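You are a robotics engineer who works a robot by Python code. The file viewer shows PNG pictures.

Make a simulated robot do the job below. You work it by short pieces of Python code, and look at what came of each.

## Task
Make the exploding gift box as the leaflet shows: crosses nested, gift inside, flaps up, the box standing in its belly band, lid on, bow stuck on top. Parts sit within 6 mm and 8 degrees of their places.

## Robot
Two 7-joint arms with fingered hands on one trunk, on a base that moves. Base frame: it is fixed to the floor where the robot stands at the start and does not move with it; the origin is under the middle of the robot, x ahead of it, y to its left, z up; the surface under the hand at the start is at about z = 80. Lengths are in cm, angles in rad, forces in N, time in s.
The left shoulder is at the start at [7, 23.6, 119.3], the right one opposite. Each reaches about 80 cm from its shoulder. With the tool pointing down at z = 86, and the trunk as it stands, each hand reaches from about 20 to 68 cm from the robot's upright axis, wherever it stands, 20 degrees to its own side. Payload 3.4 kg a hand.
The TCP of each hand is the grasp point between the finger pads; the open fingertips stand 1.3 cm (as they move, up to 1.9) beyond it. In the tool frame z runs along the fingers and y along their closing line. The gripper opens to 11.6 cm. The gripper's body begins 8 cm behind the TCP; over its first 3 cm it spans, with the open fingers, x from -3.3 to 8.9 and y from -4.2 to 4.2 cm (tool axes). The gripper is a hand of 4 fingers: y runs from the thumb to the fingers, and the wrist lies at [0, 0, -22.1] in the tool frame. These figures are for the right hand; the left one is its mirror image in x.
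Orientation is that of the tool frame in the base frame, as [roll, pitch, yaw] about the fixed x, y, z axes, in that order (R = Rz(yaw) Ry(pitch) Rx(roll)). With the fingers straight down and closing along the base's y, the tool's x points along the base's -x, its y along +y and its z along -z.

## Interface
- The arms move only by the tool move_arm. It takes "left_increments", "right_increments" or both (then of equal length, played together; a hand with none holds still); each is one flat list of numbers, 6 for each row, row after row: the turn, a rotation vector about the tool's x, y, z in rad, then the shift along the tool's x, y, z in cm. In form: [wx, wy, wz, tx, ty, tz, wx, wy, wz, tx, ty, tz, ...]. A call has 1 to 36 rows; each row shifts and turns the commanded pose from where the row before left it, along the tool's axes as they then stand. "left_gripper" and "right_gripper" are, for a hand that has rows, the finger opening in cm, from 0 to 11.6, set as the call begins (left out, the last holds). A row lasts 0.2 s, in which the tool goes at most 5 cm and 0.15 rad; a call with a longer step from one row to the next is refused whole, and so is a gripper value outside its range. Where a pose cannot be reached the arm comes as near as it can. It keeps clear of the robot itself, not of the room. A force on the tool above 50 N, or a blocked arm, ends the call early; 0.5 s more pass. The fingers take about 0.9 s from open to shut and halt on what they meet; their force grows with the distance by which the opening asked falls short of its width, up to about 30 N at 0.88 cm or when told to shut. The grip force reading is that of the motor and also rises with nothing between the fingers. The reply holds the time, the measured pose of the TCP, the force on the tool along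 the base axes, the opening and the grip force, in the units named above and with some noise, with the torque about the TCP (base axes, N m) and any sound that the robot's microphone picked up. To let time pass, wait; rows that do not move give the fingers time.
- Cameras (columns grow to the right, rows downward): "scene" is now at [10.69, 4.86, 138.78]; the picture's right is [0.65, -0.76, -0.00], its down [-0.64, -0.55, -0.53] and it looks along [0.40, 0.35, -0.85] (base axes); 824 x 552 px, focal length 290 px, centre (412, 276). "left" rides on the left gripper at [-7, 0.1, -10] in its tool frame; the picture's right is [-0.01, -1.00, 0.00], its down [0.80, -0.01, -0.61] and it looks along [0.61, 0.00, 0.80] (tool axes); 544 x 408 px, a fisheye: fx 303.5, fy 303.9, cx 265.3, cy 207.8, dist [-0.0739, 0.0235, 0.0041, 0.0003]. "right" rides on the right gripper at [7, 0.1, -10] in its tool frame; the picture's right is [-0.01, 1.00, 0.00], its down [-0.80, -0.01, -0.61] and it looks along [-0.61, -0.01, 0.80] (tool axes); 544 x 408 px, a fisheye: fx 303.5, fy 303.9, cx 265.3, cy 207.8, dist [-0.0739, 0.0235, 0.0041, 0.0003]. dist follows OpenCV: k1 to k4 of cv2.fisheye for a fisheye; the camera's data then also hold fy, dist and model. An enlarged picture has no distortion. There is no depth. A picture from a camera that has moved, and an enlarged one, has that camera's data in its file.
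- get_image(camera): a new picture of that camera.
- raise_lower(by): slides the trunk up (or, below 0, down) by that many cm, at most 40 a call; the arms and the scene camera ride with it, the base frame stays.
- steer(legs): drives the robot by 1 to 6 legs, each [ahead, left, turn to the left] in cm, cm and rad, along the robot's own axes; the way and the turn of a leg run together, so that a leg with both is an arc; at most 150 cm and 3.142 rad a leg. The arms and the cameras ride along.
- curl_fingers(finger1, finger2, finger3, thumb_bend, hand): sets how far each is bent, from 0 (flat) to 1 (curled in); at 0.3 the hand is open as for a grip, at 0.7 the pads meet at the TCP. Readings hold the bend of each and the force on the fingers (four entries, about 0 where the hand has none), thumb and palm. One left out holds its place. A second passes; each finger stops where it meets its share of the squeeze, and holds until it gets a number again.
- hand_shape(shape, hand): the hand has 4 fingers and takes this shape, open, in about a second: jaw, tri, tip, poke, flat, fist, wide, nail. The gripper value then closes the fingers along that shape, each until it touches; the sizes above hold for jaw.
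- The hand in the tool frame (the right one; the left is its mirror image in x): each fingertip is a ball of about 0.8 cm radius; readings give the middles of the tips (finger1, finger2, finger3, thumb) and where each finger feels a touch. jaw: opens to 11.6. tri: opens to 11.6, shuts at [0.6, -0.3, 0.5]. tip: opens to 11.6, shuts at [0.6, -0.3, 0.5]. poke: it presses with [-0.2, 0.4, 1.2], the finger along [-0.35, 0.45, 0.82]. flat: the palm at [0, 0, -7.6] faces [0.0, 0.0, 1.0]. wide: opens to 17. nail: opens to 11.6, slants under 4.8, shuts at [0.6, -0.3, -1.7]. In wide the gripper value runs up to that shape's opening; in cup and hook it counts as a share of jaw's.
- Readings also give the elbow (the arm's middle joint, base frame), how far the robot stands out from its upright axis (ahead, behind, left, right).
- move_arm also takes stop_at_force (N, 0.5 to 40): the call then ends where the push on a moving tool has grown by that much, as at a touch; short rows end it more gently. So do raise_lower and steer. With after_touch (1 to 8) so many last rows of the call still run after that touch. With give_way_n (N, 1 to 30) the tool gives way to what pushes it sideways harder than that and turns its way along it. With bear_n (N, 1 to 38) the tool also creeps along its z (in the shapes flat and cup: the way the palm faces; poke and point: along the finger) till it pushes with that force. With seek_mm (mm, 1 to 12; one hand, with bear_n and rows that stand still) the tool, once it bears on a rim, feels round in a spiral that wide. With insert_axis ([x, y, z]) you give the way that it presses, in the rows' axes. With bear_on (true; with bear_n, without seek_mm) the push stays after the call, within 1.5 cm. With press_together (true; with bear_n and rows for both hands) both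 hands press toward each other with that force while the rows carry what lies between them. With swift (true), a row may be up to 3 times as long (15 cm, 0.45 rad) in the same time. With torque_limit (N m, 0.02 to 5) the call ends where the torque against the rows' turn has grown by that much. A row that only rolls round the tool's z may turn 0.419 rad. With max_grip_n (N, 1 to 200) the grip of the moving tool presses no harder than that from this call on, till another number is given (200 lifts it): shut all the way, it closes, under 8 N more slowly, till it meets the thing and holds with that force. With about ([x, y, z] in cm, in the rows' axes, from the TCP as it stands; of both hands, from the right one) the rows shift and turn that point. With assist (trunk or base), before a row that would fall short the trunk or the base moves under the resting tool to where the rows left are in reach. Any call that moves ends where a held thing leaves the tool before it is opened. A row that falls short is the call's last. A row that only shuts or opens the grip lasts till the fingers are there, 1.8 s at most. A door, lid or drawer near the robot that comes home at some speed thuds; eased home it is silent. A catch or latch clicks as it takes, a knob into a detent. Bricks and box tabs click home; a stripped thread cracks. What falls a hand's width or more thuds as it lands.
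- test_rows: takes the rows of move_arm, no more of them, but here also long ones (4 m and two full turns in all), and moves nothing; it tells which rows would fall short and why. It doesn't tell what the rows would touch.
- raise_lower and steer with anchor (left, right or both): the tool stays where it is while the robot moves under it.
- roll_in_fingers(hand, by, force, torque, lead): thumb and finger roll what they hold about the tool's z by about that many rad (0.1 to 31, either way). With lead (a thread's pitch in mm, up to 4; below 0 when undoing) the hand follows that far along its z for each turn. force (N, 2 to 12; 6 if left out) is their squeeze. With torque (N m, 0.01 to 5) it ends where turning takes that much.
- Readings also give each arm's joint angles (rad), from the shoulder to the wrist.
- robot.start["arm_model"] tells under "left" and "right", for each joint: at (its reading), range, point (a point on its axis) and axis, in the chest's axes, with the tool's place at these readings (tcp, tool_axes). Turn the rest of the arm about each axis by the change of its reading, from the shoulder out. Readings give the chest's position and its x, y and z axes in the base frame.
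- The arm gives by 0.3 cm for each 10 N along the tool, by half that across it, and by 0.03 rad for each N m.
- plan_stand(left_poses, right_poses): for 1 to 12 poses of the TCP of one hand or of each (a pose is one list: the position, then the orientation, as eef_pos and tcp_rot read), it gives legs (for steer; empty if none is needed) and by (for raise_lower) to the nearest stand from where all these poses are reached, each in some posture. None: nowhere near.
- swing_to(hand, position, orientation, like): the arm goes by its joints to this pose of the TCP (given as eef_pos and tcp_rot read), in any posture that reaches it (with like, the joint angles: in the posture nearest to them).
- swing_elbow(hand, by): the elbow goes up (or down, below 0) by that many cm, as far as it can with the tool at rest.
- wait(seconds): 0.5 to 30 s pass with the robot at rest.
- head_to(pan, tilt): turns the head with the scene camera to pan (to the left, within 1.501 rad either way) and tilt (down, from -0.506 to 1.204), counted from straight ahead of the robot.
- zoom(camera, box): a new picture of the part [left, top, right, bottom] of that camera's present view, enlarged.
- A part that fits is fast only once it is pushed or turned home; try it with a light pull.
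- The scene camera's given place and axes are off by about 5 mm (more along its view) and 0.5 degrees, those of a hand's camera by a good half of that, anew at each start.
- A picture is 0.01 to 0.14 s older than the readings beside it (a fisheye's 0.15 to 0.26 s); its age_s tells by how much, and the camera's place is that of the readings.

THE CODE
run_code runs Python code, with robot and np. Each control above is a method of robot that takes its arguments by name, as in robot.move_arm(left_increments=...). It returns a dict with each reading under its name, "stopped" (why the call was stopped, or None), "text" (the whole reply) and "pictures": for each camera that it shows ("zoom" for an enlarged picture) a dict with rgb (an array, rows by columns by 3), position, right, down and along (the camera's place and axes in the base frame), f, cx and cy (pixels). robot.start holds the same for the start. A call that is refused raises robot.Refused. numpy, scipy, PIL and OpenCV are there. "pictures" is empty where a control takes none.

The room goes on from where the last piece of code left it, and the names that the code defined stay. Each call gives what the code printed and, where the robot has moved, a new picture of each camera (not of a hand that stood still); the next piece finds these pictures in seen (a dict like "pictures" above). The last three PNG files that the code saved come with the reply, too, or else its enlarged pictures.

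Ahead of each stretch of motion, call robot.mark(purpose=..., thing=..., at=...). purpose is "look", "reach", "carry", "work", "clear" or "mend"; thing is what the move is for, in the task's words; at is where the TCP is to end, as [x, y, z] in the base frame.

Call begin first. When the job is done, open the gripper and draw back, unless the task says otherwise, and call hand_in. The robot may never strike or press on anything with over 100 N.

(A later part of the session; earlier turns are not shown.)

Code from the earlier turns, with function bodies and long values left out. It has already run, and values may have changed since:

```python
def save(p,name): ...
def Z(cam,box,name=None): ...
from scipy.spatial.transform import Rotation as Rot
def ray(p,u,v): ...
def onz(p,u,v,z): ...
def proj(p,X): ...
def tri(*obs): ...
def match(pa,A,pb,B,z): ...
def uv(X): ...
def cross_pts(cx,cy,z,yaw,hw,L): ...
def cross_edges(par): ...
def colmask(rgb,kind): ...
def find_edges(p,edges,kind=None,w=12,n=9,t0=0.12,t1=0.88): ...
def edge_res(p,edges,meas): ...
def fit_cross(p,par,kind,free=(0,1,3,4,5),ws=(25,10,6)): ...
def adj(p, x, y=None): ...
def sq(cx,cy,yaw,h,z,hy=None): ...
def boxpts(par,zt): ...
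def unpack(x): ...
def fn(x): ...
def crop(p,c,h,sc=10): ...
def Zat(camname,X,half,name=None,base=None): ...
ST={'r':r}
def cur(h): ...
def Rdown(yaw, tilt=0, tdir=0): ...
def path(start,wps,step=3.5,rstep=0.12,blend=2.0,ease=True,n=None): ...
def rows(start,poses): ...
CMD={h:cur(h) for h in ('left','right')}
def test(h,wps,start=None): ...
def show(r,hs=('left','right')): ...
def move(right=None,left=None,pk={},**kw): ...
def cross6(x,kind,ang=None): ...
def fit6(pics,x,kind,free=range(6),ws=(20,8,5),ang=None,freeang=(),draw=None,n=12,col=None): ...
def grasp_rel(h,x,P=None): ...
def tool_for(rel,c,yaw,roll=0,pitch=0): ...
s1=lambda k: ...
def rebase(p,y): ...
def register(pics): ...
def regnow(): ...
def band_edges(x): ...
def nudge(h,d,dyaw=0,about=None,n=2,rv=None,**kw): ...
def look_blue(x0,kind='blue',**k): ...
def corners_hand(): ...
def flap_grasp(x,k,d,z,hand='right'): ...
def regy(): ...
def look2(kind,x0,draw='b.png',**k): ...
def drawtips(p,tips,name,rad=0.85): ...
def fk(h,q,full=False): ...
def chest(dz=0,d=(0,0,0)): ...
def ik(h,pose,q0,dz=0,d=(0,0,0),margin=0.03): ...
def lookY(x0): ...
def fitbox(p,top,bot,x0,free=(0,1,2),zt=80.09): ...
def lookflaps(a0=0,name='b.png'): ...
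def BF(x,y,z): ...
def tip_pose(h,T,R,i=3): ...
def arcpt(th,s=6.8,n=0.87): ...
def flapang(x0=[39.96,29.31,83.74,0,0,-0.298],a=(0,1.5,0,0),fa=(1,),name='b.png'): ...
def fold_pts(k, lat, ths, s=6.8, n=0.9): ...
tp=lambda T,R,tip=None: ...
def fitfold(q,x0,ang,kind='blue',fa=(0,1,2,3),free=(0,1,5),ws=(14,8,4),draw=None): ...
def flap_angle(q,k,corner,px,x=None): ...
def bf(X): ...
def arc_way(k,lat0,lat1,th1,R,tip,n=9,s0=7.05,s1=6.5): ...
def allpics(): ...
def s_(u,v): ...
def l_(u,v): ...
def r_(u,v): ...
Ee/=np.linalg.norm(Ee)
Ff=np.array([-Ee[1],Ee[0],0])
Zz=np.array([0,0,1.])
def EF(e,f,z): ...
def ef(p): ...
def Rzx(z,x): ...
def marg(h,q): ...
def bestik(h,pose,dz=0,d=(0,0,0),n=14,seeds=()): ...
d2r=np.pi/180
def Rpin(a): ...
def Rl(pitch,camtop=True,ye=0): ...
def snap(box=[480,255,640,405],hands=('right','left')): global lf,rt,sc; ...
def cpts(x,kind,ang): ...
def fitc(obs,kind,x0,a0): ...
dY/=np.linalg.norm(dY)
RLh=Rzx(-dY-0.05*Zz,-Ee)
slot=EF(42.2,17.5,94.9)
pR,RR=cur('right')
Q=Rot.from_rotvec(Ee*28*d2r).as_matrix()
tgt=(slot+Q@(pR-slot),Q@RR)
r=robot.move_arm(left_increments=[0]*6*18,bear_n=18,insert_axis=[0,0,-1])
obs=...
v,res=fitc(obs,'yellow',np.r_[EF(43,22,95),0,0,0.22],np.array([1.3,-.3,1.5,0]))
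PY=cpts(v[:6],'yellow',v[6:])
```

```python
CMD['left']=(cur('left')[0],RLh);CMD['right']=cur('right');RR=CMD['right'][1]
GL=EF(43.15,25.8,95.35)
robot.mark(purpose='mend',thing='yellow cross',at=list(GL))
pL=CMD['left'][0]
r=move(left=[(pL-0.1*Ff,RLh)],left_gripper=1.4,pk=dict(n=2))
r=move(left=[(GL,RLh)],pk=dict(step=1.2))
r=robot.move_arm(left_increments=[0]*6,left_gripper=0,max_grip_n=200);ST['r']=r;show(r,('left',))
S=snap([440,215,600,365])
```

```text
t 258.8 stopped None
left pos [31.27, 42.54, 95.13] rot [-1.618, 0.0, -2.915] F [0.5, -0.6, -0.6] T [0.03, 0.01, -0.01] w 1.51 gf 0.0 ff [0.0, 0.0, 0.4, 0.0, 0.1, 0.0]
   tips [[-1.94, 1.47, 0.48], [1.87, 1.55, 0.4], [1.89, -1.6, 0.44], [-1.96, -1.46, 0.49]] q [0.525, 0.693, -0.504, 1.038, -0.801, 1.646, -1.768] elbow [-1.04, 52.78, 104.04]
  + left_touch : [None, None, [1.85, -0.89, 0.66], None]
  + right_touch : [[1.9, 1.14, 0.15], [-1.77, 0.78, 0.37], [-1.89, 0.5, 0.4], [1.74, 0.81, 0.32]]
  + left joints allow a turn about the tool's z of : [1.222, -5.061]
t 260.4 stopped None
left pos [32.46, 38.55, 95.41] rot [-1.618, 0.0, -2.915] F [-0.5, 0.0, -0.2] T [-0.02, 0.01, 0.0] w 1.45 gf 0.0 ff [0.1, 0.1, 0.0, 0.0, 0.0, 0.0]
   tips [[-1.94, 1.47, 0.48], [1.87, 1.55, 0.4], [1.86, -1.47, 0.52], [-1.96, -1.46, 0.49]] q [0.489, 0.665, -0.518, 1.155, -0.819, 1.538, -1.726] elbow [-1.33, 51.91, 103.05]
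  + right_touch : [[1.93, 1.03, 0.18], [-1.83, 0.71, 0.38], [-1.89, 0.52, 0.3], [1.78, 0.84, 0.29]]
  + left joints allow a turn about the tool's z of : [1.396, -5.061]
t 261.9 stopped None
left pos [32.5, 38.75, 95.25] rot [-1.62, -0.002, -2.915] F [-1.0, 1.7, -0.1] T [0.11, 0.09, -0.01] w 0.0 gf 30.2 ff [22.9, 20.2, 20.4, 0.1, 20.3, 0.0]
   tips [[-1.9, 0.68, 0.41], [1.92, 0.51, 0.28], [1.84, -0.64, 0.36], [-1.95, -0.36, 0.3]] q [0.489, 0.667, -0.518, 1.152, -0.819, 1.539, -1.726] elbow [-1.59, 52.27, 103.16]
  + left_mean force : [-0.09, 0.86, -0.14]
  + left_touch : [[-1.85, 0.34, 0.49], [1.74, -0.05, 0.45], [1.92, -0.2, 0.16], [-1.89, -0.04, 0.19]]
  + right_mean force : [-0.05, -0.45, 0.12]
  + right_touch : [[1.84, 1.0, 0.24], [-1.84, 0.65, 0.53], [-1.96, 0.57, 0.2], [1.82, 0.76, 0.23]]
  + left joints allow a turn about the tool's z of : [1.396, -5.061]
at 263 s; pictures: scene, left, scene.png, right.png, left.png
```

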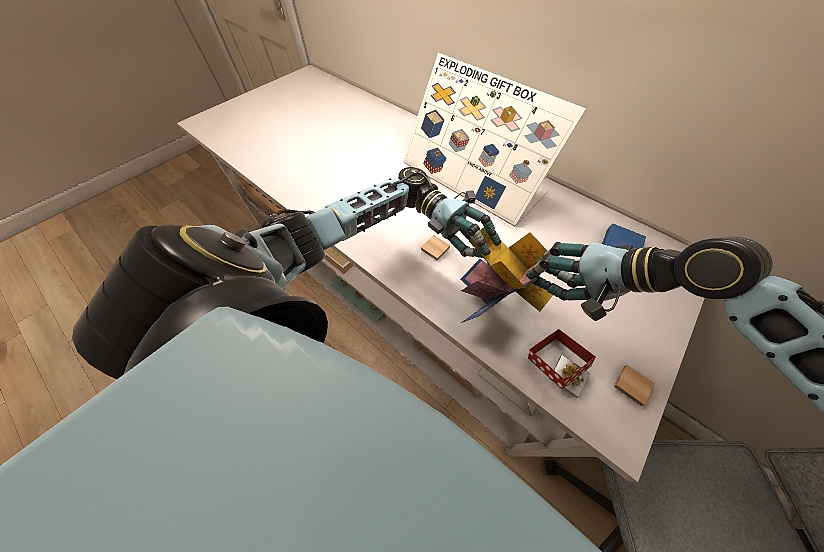

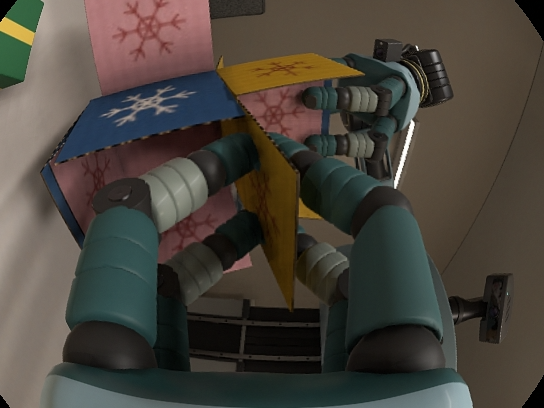

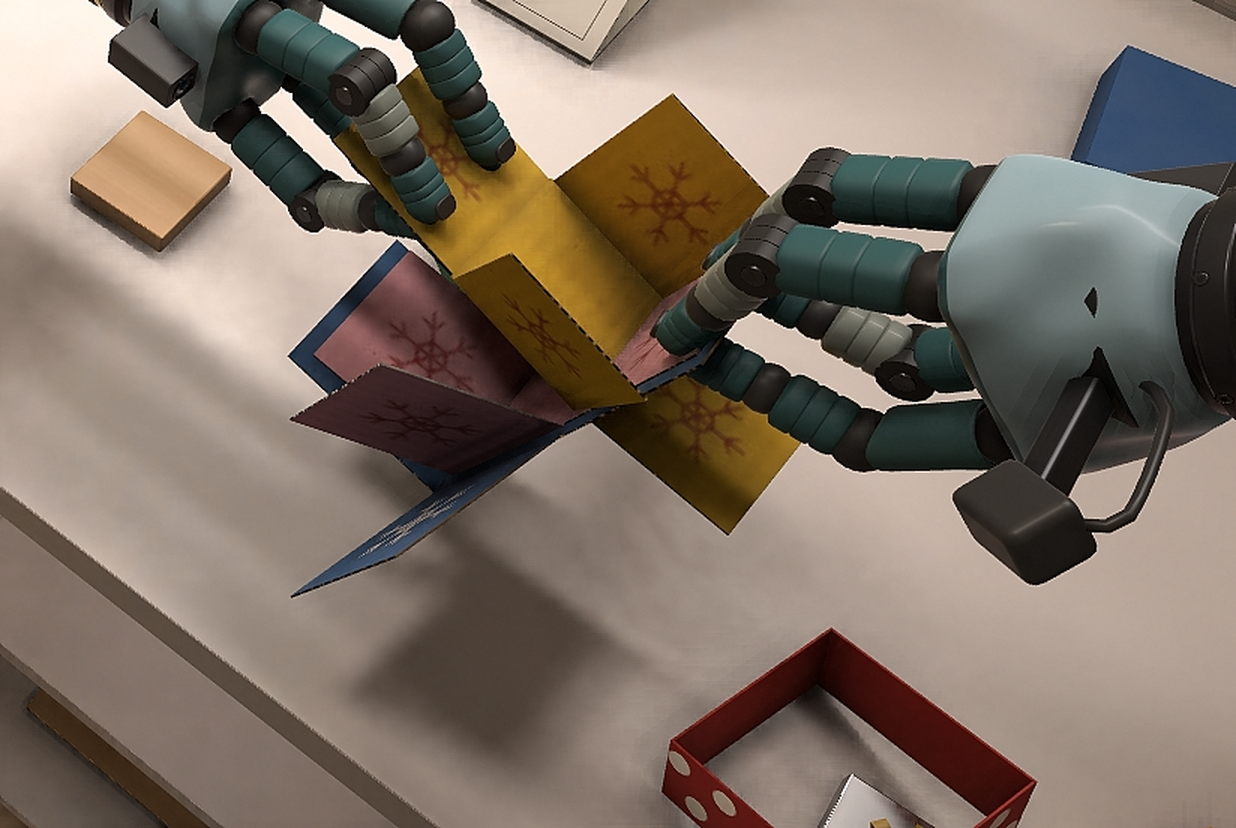

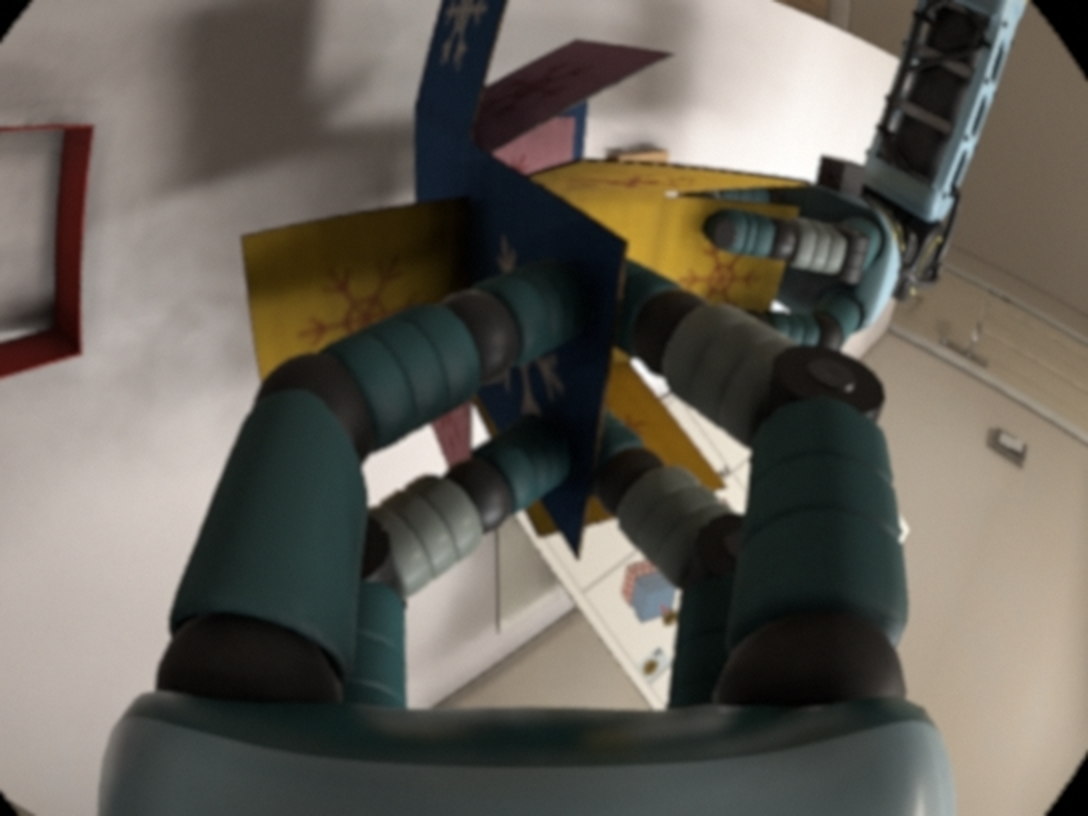

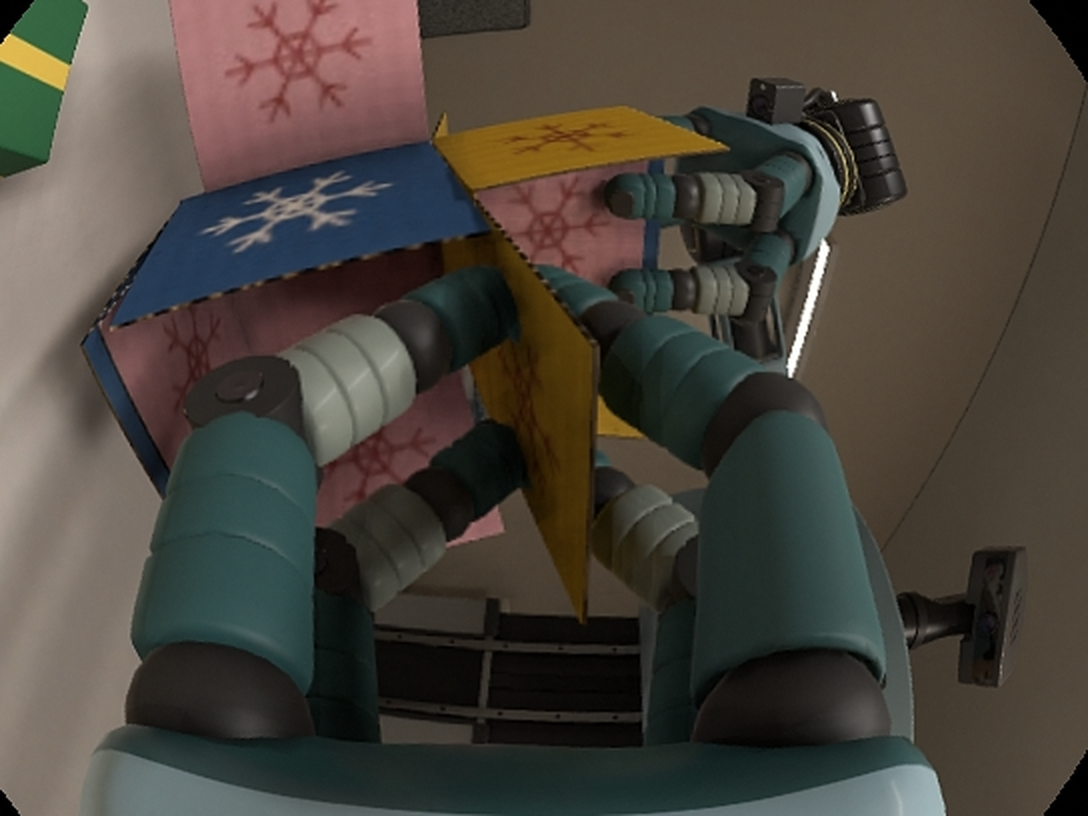

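```python
o1,e1=tri(r_(468,198),s_(595,419));o2,e2=tri(l_(436,141),s_(662,297));o3,e3=tri(r_(476,146),s_(563,432))
print(ef(o1),e1,ef(o2),e2,ef(o3),e3)
slot=(o1+o2)/2;pR=cur('right')[0]
tt=np.array(ST['r']['right_touch']).mean(0);pin=pR+RR@tt
dflap=pin-slot;dflap-=Ee*(dflap@Ee);print('slot',ef(slot),'pinch',ef(pin),np.linalg.norm(dflap));dflap/=np.linalg.norm(dflap)
GR=slot+2.0*dflap-RR@np.array([0,0,0.3])-0.15*Ee;print(ef(GR))
```

```text
[39.45 17.28 92.76] [0.04, 0.04] [46.04 17.92 92.11] [0.01, 0.01] [38.21 17.82 92.62] [0.11, 0.11]
slot [42.75 17.6  92.43] pinch [41.71 15.81 98.13] 5.975558174289912
[42.6  16.8  94.56]
at 263 s; pictures: none, as the robot has not moved
```

```python
robot.mark(purpose='mend',thing='pink and blue crosses',at=list(GR))
CMD['right']=(pR,RR)
r=move(right=[(pR+0.3*RR[:,1],RR)],right_gripper=1.5,pk=dict(n=2))
r=move(right=[(GR,RR)],pk=dict(step=1.2),stop_at_force=6)
r=robot.move_arm(right_increments=[0]*6,right_gripper=0,max_grip_n=25);ST['r']=r;show(r)
S=snap([440,215,600,365])
```

```text
t 264.3 stopped None
right pos [34.69, 27.91, 98.09] rot [2.412, 0.005, -2.801] F [-0.1, 0.3, -0.9] T [-0.03, -0.02, 0.0] w 2.11 gf 0.0 ff [0.0, 1.0, 0.1, 0.0, 0.0, 0.0]
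   tips [[1.98, 2.49, 0.33], [-1.91, 1.89, 0.5], [-1.84, -1.35, 0.35], [1.95, -1.34, 0.37]] q [1.244, 0.545, -1.388, 1.684, 1.682, -0.979, -0.613] elbow [31.72, -15.86, 114.23]
  + left_touch : [[-1.87, 0.18, 0.36], [1.76, 0.07, 0.4], [1.87, -0.19, 0.28], [-1.74, 0.02, 0.24]]
  + right_touch : [None, [-1.79, 1.54, -0.24], None, None]
  + right joints allow a turn about the tool's z of : [3.665, -2.269]
t 266.7 stopped None
right pos [35.14, 29.61, 94.66] rot [2.412, 0.003, -2.801] F [0.7, -0.1, 1.8] T [0.02, 0.03, 0.04] w 1.5 gf 0.0 ff [0.1, 0.1, 0.1, 0.0, 1.8, 0.0]
   tips [[1.93, 1.48, 0.39], [-1.94, 1.51, 0.42], [-1.88, -1.57, 0.41], [1.84, -1.5, 0.42]] q [1.19, 0.469, -1.408, 1.576, 1.653, -0.939, -0.667] elbow [31.41, -13.88, 112.59]
  + left_touch : [[-1.96, 0.24, 0.52], [1.73, 0.01, 0.36], [1.91, -0.09, 0.34], [-1.85, -0.05, 0.16]]
  + right_touch : [None, None, None, [2.21, -1.6, 1.25]]
  + right joints allow a turn about the tool's z of : [3.665, -2.269]
t 269.0 stopped None
left pos [32.44, 38.52, 95.43] rot [-1.624, -0.003, -2.917] F [0.0, 0.0, 3.6] T [0.16, 0.03, 0.02] w 0.0 gf 30.1 ff [27.2, 27.6, 27.7, 0.0, 29.6, 0.1]
   tips [[-1.91, 0.61, 0.23], [1.9, 0.43, 0.38], [1.84, -0.64, 0.36], [-1.88, -0.49, 0.33]] q [0.487, 0.672, -0.518, 1.164, -0.82, 1.532, -1.721] elbow [-1.22, 52.3, 102.96]
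right pos [34.92, 29.62, 94.45] rot [2.422, 0.002, -2.805] F [1.4, 0.0, 0.1] T [-0.43, -0.06, -0.09] w 0.28 gf 24.8 ff [22.7, 22.9, 24.2, 0.1, 18.7, 0.0]
   tips [[1.88, 0.92, 0.31], [-1.92, 0.7, 0.36], [-1.91, -0.64, 0.3], [1.81, -0.39, 0.24]] q [1.197, 0.464, -1.415, 1.576, 1.642, -0.944, -0.651] elbow [31.27, -13.79, 112.67]
  + left_mean force : [-0.12, -0.34, 0.92]
  + left_touch : [[-1.89, 0.15, 0.55], [1.76, 0.05, 0.41], [1.88, -0.23, 0.24], [-1.75, -0.01, 0.17]]
  + right_mean force : [0.0, 0.19, 0.65]
  + right_touch : [[1.86, 0.44, 0.09], [-1.84, 0.2, 0.08], [-1.95, -0.09, 0.49], [1.77, 0.1, 0.4]]
  + right joints allow a turn about the tool's z of : [3.665, -2.269]
at 270 s; pictures: scene, right, scene.png, right.png, left.png
```

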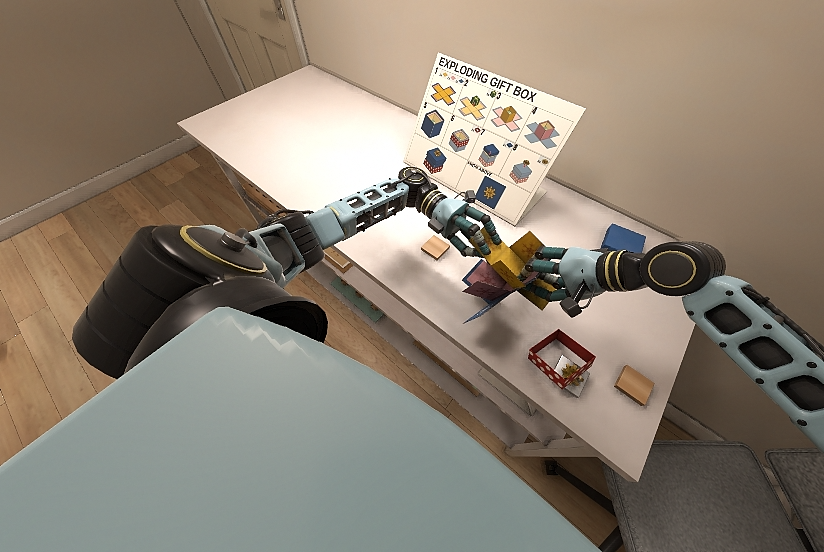

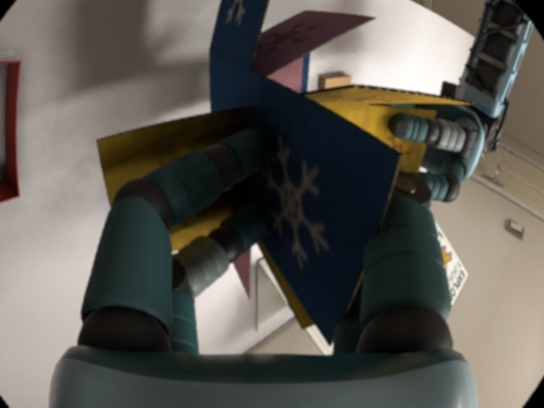

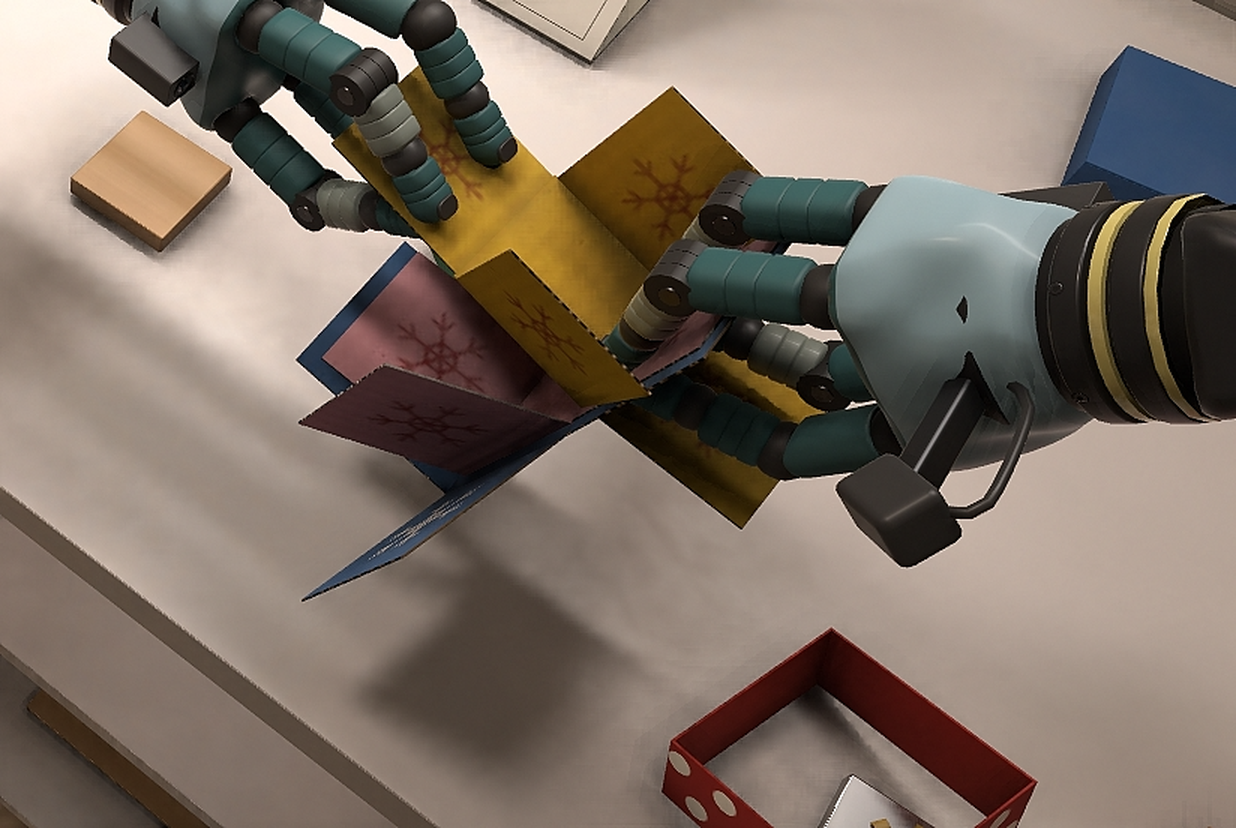

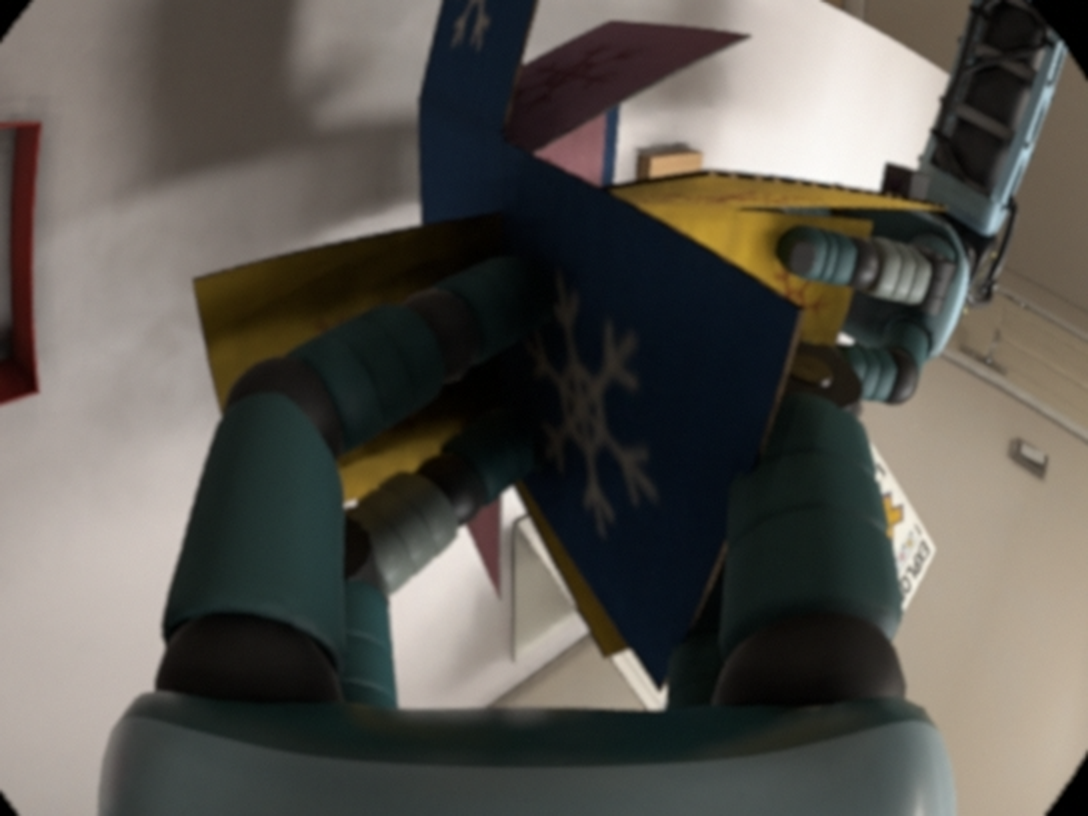

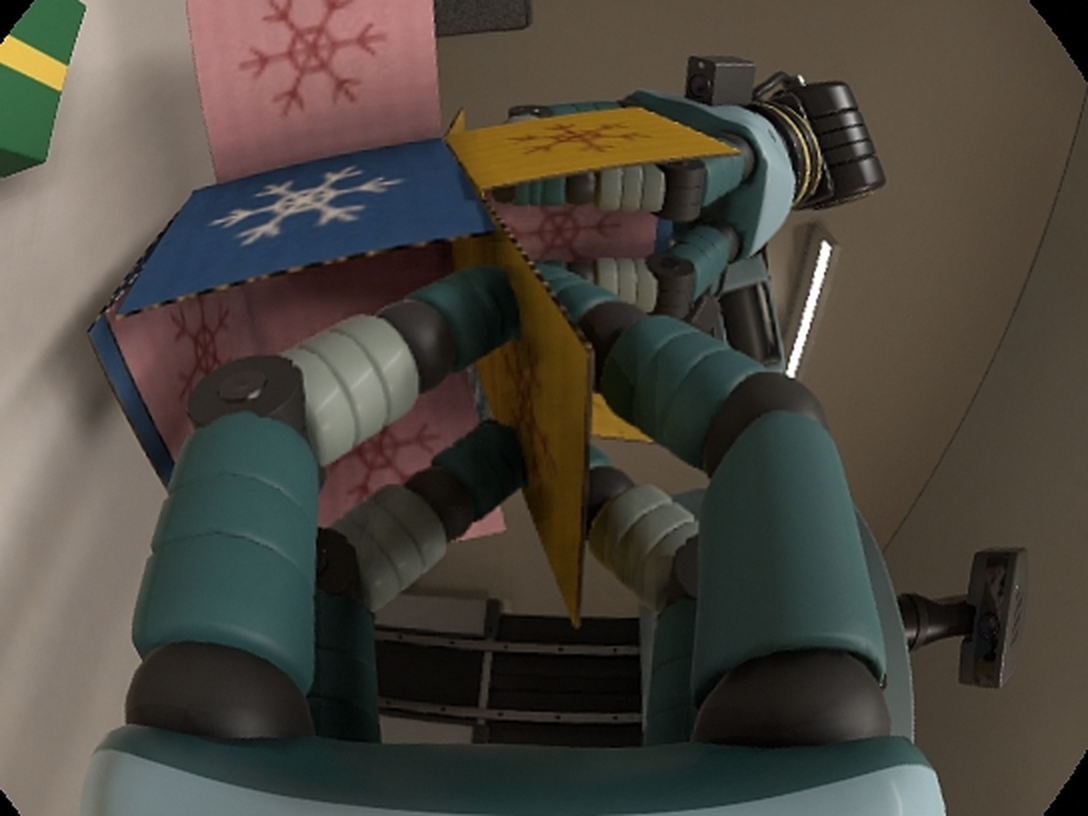

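```python
dP=dY+0.12*Zz;dP/=np.linalg.norm(dP)
CMD['left']=(GL,RLh)
robot.mark(purpose='mend',thing='yellow cross',at=list(GL+5.2*dP))
r=move(left=[(GL+5.2*dP,RLh)],pk=dict(step=0.75,ease=False));show(r,('right',))
S=snap([440,215,600,365])
```

```text
t 272.0 stopped None
left pos [31.47, 42.92, 95.96] rot [-1.617, -0.001, -2.918] F [4.2, -16.6, 2.2] T [0.0, 0.14, 0.11] w 0.0 gf 30.1 ff [24.2, 20.6, 27.4, 0.1, 25.0, 0.0]
   tips [[-1.89, -0.04, -0.03], [1.94, -0.23, 0.03], [1.81, -0.69, 0.43], [-1.89, -0.57, 0.38]] q [0.536, 0.703, -0.499, 1.042, -0.796, 1.656, -1.751] elbow [-1.41, 53.09, 104.54]
  + left_touch : [[-2.07, -0.32, 0.47], [1.9, -0.42, 0.32], [1.9, -0.48, 0.59], [-1.89, -0.52, 0.41]]
  + right_touch : [[1.9, 0.79, 0.22], [-1.82, 0.69, 0.4], [-1.95, 0.59, 0.21], [1.85, 0.83, 0.0]]
  + left joints allow a turn about the tool's z of : [1.222, -5.061]
t 272.0 stopped None
right pos [34.66, 30.15, 94.44] rot [2.428, 0.005, -2.801] F [-3.5, 16.7, 0.9] T [-0.5, -0.22, 0.04] w 0.24 gf 25.0 ff [25.9, 28.8, 24.7, 0.0, 15.8, 0.0]
   tips [[1.9, 1.32, 0.54], [-1.81, 1.2, 0.6], [-1.89, 0.19, -0.01], [1.91, 0.3, -0.23]] q [1.203, 0.447, -1.421, 1.571, 1.634, -0.942, -0.639] elbow [31.33, -13.1, 112.91]
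  + left_touch : [[-2.07, -0.32, 0.47], [1.9, -0.42, 0.32], [1.9, -0.48, 0.59], [-1.89, -0.52, 0.41]]
  + right_touch : [[1.9, 0.79, 0.22], [-1.82, 0.69, 0.4], [-1.95, 0.59, 0.21], [1.85, 0.83, 0.0]]
  + left joints allow a turn about the tool's z of : [1.222, -5.061]
at 273 s; pictures: scene, right, left, scene.png, right.png, left.png
```

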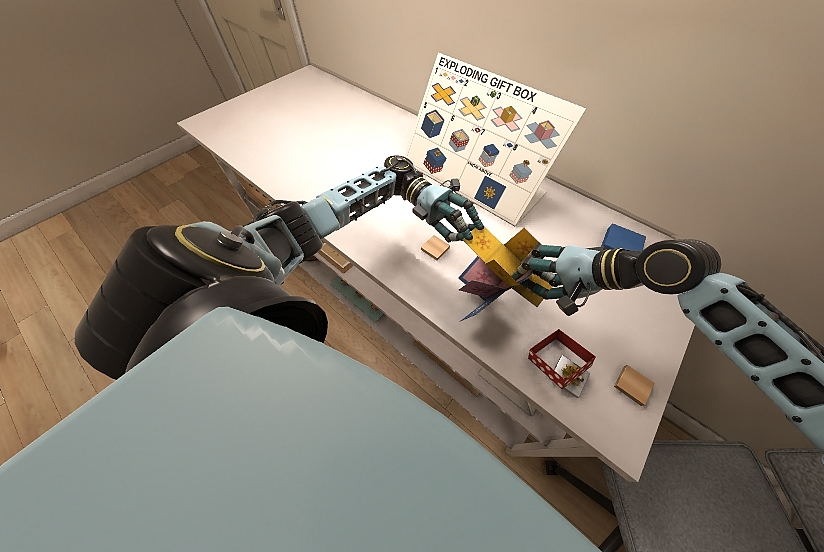

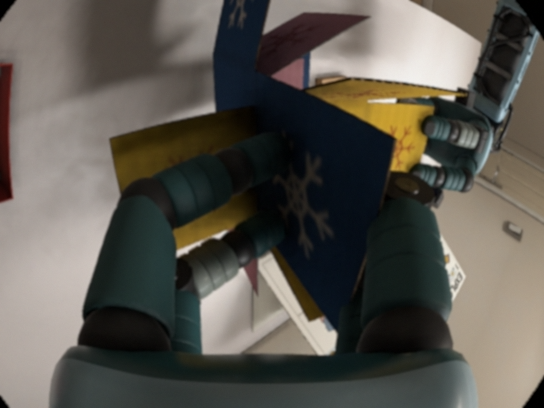

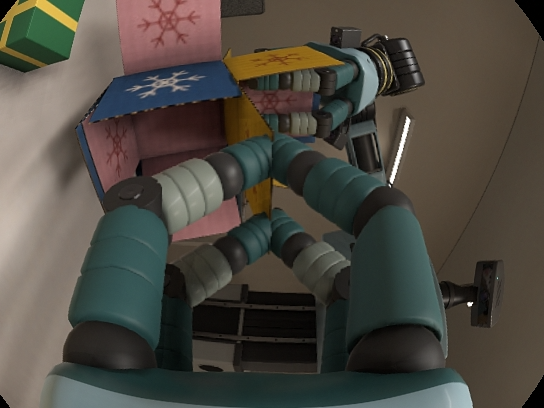

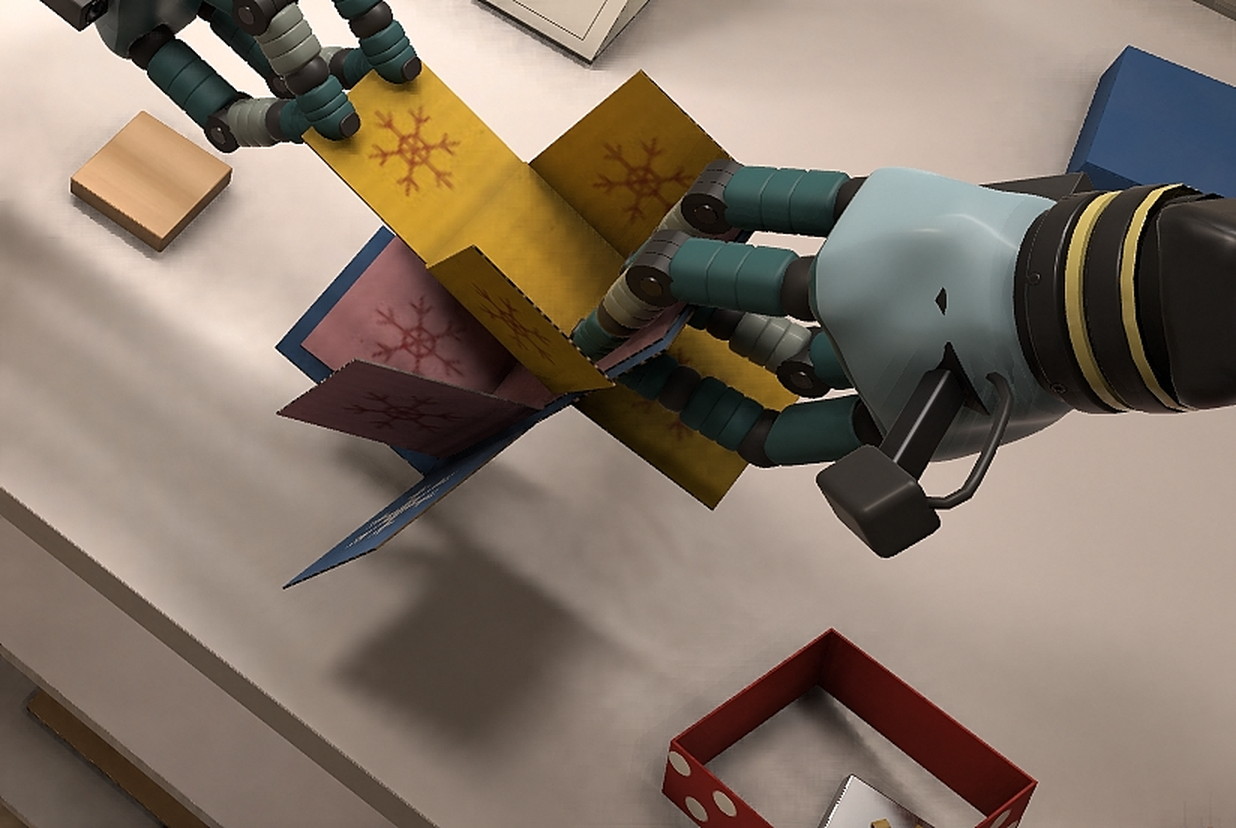

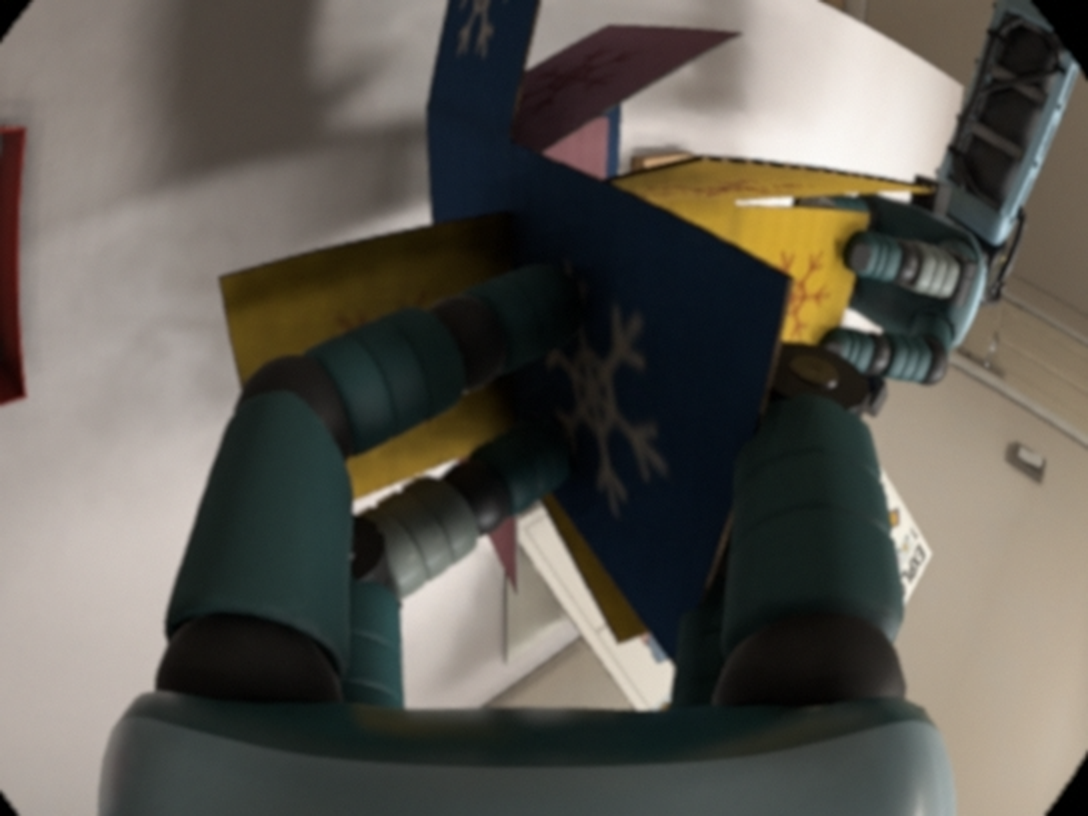

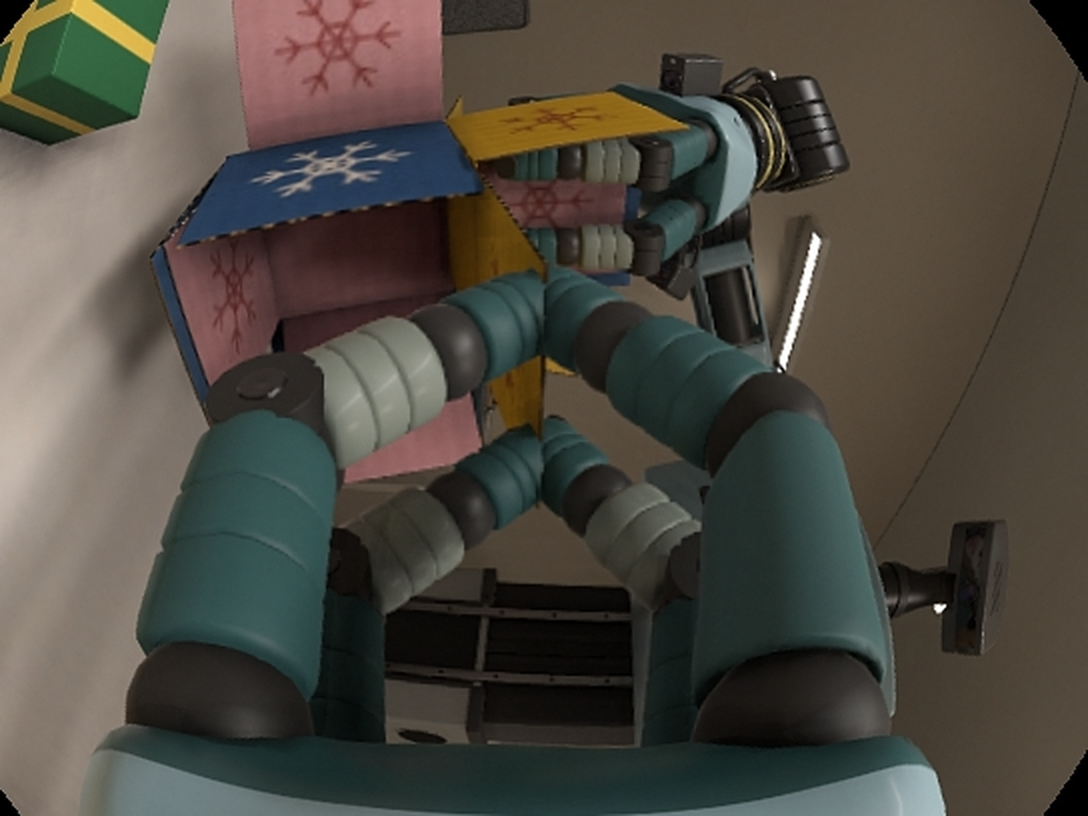

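```python
L=[]
for i in range(8):
    r=robot.wait(seconds=0.5);ST['r']=r
    L.append(r['left_force']+r['left_torque']+r['right_force']+r['right_torque']+r['left_mean force']+r['right_mean force']+[r['left_finger forces'][0],r['right_finger forces'][0]])
np.set_printoptions(linewidth=220,suppress=True,precision=2)
L=np.array(L);print(L);print(L.mean(0));print(L.std(0));show(r)
S=snap([440,215,600,365])
```

```text
[[ 0.8  -0.3   0.4  -0.02  0.03 -0.01  0.    0.6   1.4  -0.01  0.   -0.03  0.18  0.13  0.16  0.05 -0.14  0.08  0.1  21.3 ]
 [ 0.3   0.3   0.3   0.01  0.01  0.02 -0.2  -0.2  -0.6  -0.03  0.    0.01 -0.34  0.15  0.22  0.45  0.49  0.04  0.   21.3 ]
 [ 0.2   0.    0.6   0.02  0.02  0.01 -0.2  -0.4  -0.4   0.02 -0.02 -0.03 -0.29 -0.07 -0.33 -0.1   0.2  -0.1   0.1  21.2 ]
 [-0.3  -0.4   0.5  -0.04  0.   -0.02  0.8  -0.2   0.    0.01  0.    0.01 -0.67  0.21  0.01 -0.14  0.11  0.22  0.1  21.8 ]
 [-0.9   0.1   0.2   0.01  0.05 -0.01  0.1  -0.3   0.2   0.01 -0.01  0.    0.12  0.03 -0.07  0.04 -0.08  0.13  0.   21.7 ]
 [ 0.1  -0.4   0.6   0.   -0.02  0.03  0.4  -0.1   0.4  -0.02  0.01 -0.02  0.16  0.16  0.04  0.08 -0.2  -0.03  0.   21.5 ]
 [-0.7  -0.5   0.6   0.   -0.01 -0.04  0.2   0.4   0.4  -0.01  0.03 -0.01  0.59  0.68  0.12  0.06  0.03 -0.3   0.   21.3 ]
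 [-0.5   0.    1.2   0.01  0.   -0.02 -0.2   0.6   0.1  -0.13 -0.02  0.02  0.14  0.24  0.17  0.52 -0.18 -0.1   0.   26.1 ]]
[-0.12 -0.15  0.55 -0.    0.01 -0.01  0.11  0.05  0.19 -0.02 -0.   -0.01 -0.01  0.19  0.04  0.12  0.03 -0.01  0.04 22.03]
[0.54 0.27 0.28 0.02 0.02 0.02 0.33 0.39 0.57 0.04 0.02 0.02 0.37 0.21 0.17 0.22 0.22 0.15 0.05 1.55]
t 281.8 stopped None
left pos [31.34, 43.72, 95.9] rot [-1.62, -0.003, -2.915] F [-0.5, 0.0, 1.2] T [0.01, 0.0, -0.02] w 0.0 gf 30.1 ff [0.0, 0.0, 0.0, 0.0, 0.1, 0.0]
   tips [[-1.85, -0.18, 0.0], [1.88, -0.18, -0.12], [1.86, -0.52, 0.48], [-1.89, -0.57, 0.38]] q [0.541, 0.707, -0.496, 1.023, -0.796, 1.672, -1.758] elbow [-1.21, 53.4, 104.82]
right pos [34.9, 29.52, 94.56] rot [2.411, 0.003, -2.804] F [-0.2, 0.6, 0.1] T [-0.13, -0.02, 0.02] w 0.53 gf 25.3 ff [26.1, 27.5, 25.5, 0.0, 26.4, 0.0]
   tips [[1.94, 1.46, 0.58], [-1.93, 1.22, 0.71], [-1.89, -0.1, 0.04], [1.92, -0.04, -0.08]] q [1.19, 0.471, -1.41, 1.581, 1.649, -0.935, -0.661] elbow [31.46, -13.9, 112.43]
  + left_mean force : [0.14, 0.24, 0.17]
  + right_mean force : [0.52, -0.18, -0.1]
  + right_touch : [[1.91, 1.13, 0.35], [-1.83, 0.88, 0.57], [-1.95, 0.27, 0.11], [1.78, 0.26, -0.1]]
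at 283 s; pictures: scene, right, left, scene.png, right.png, left.png
```

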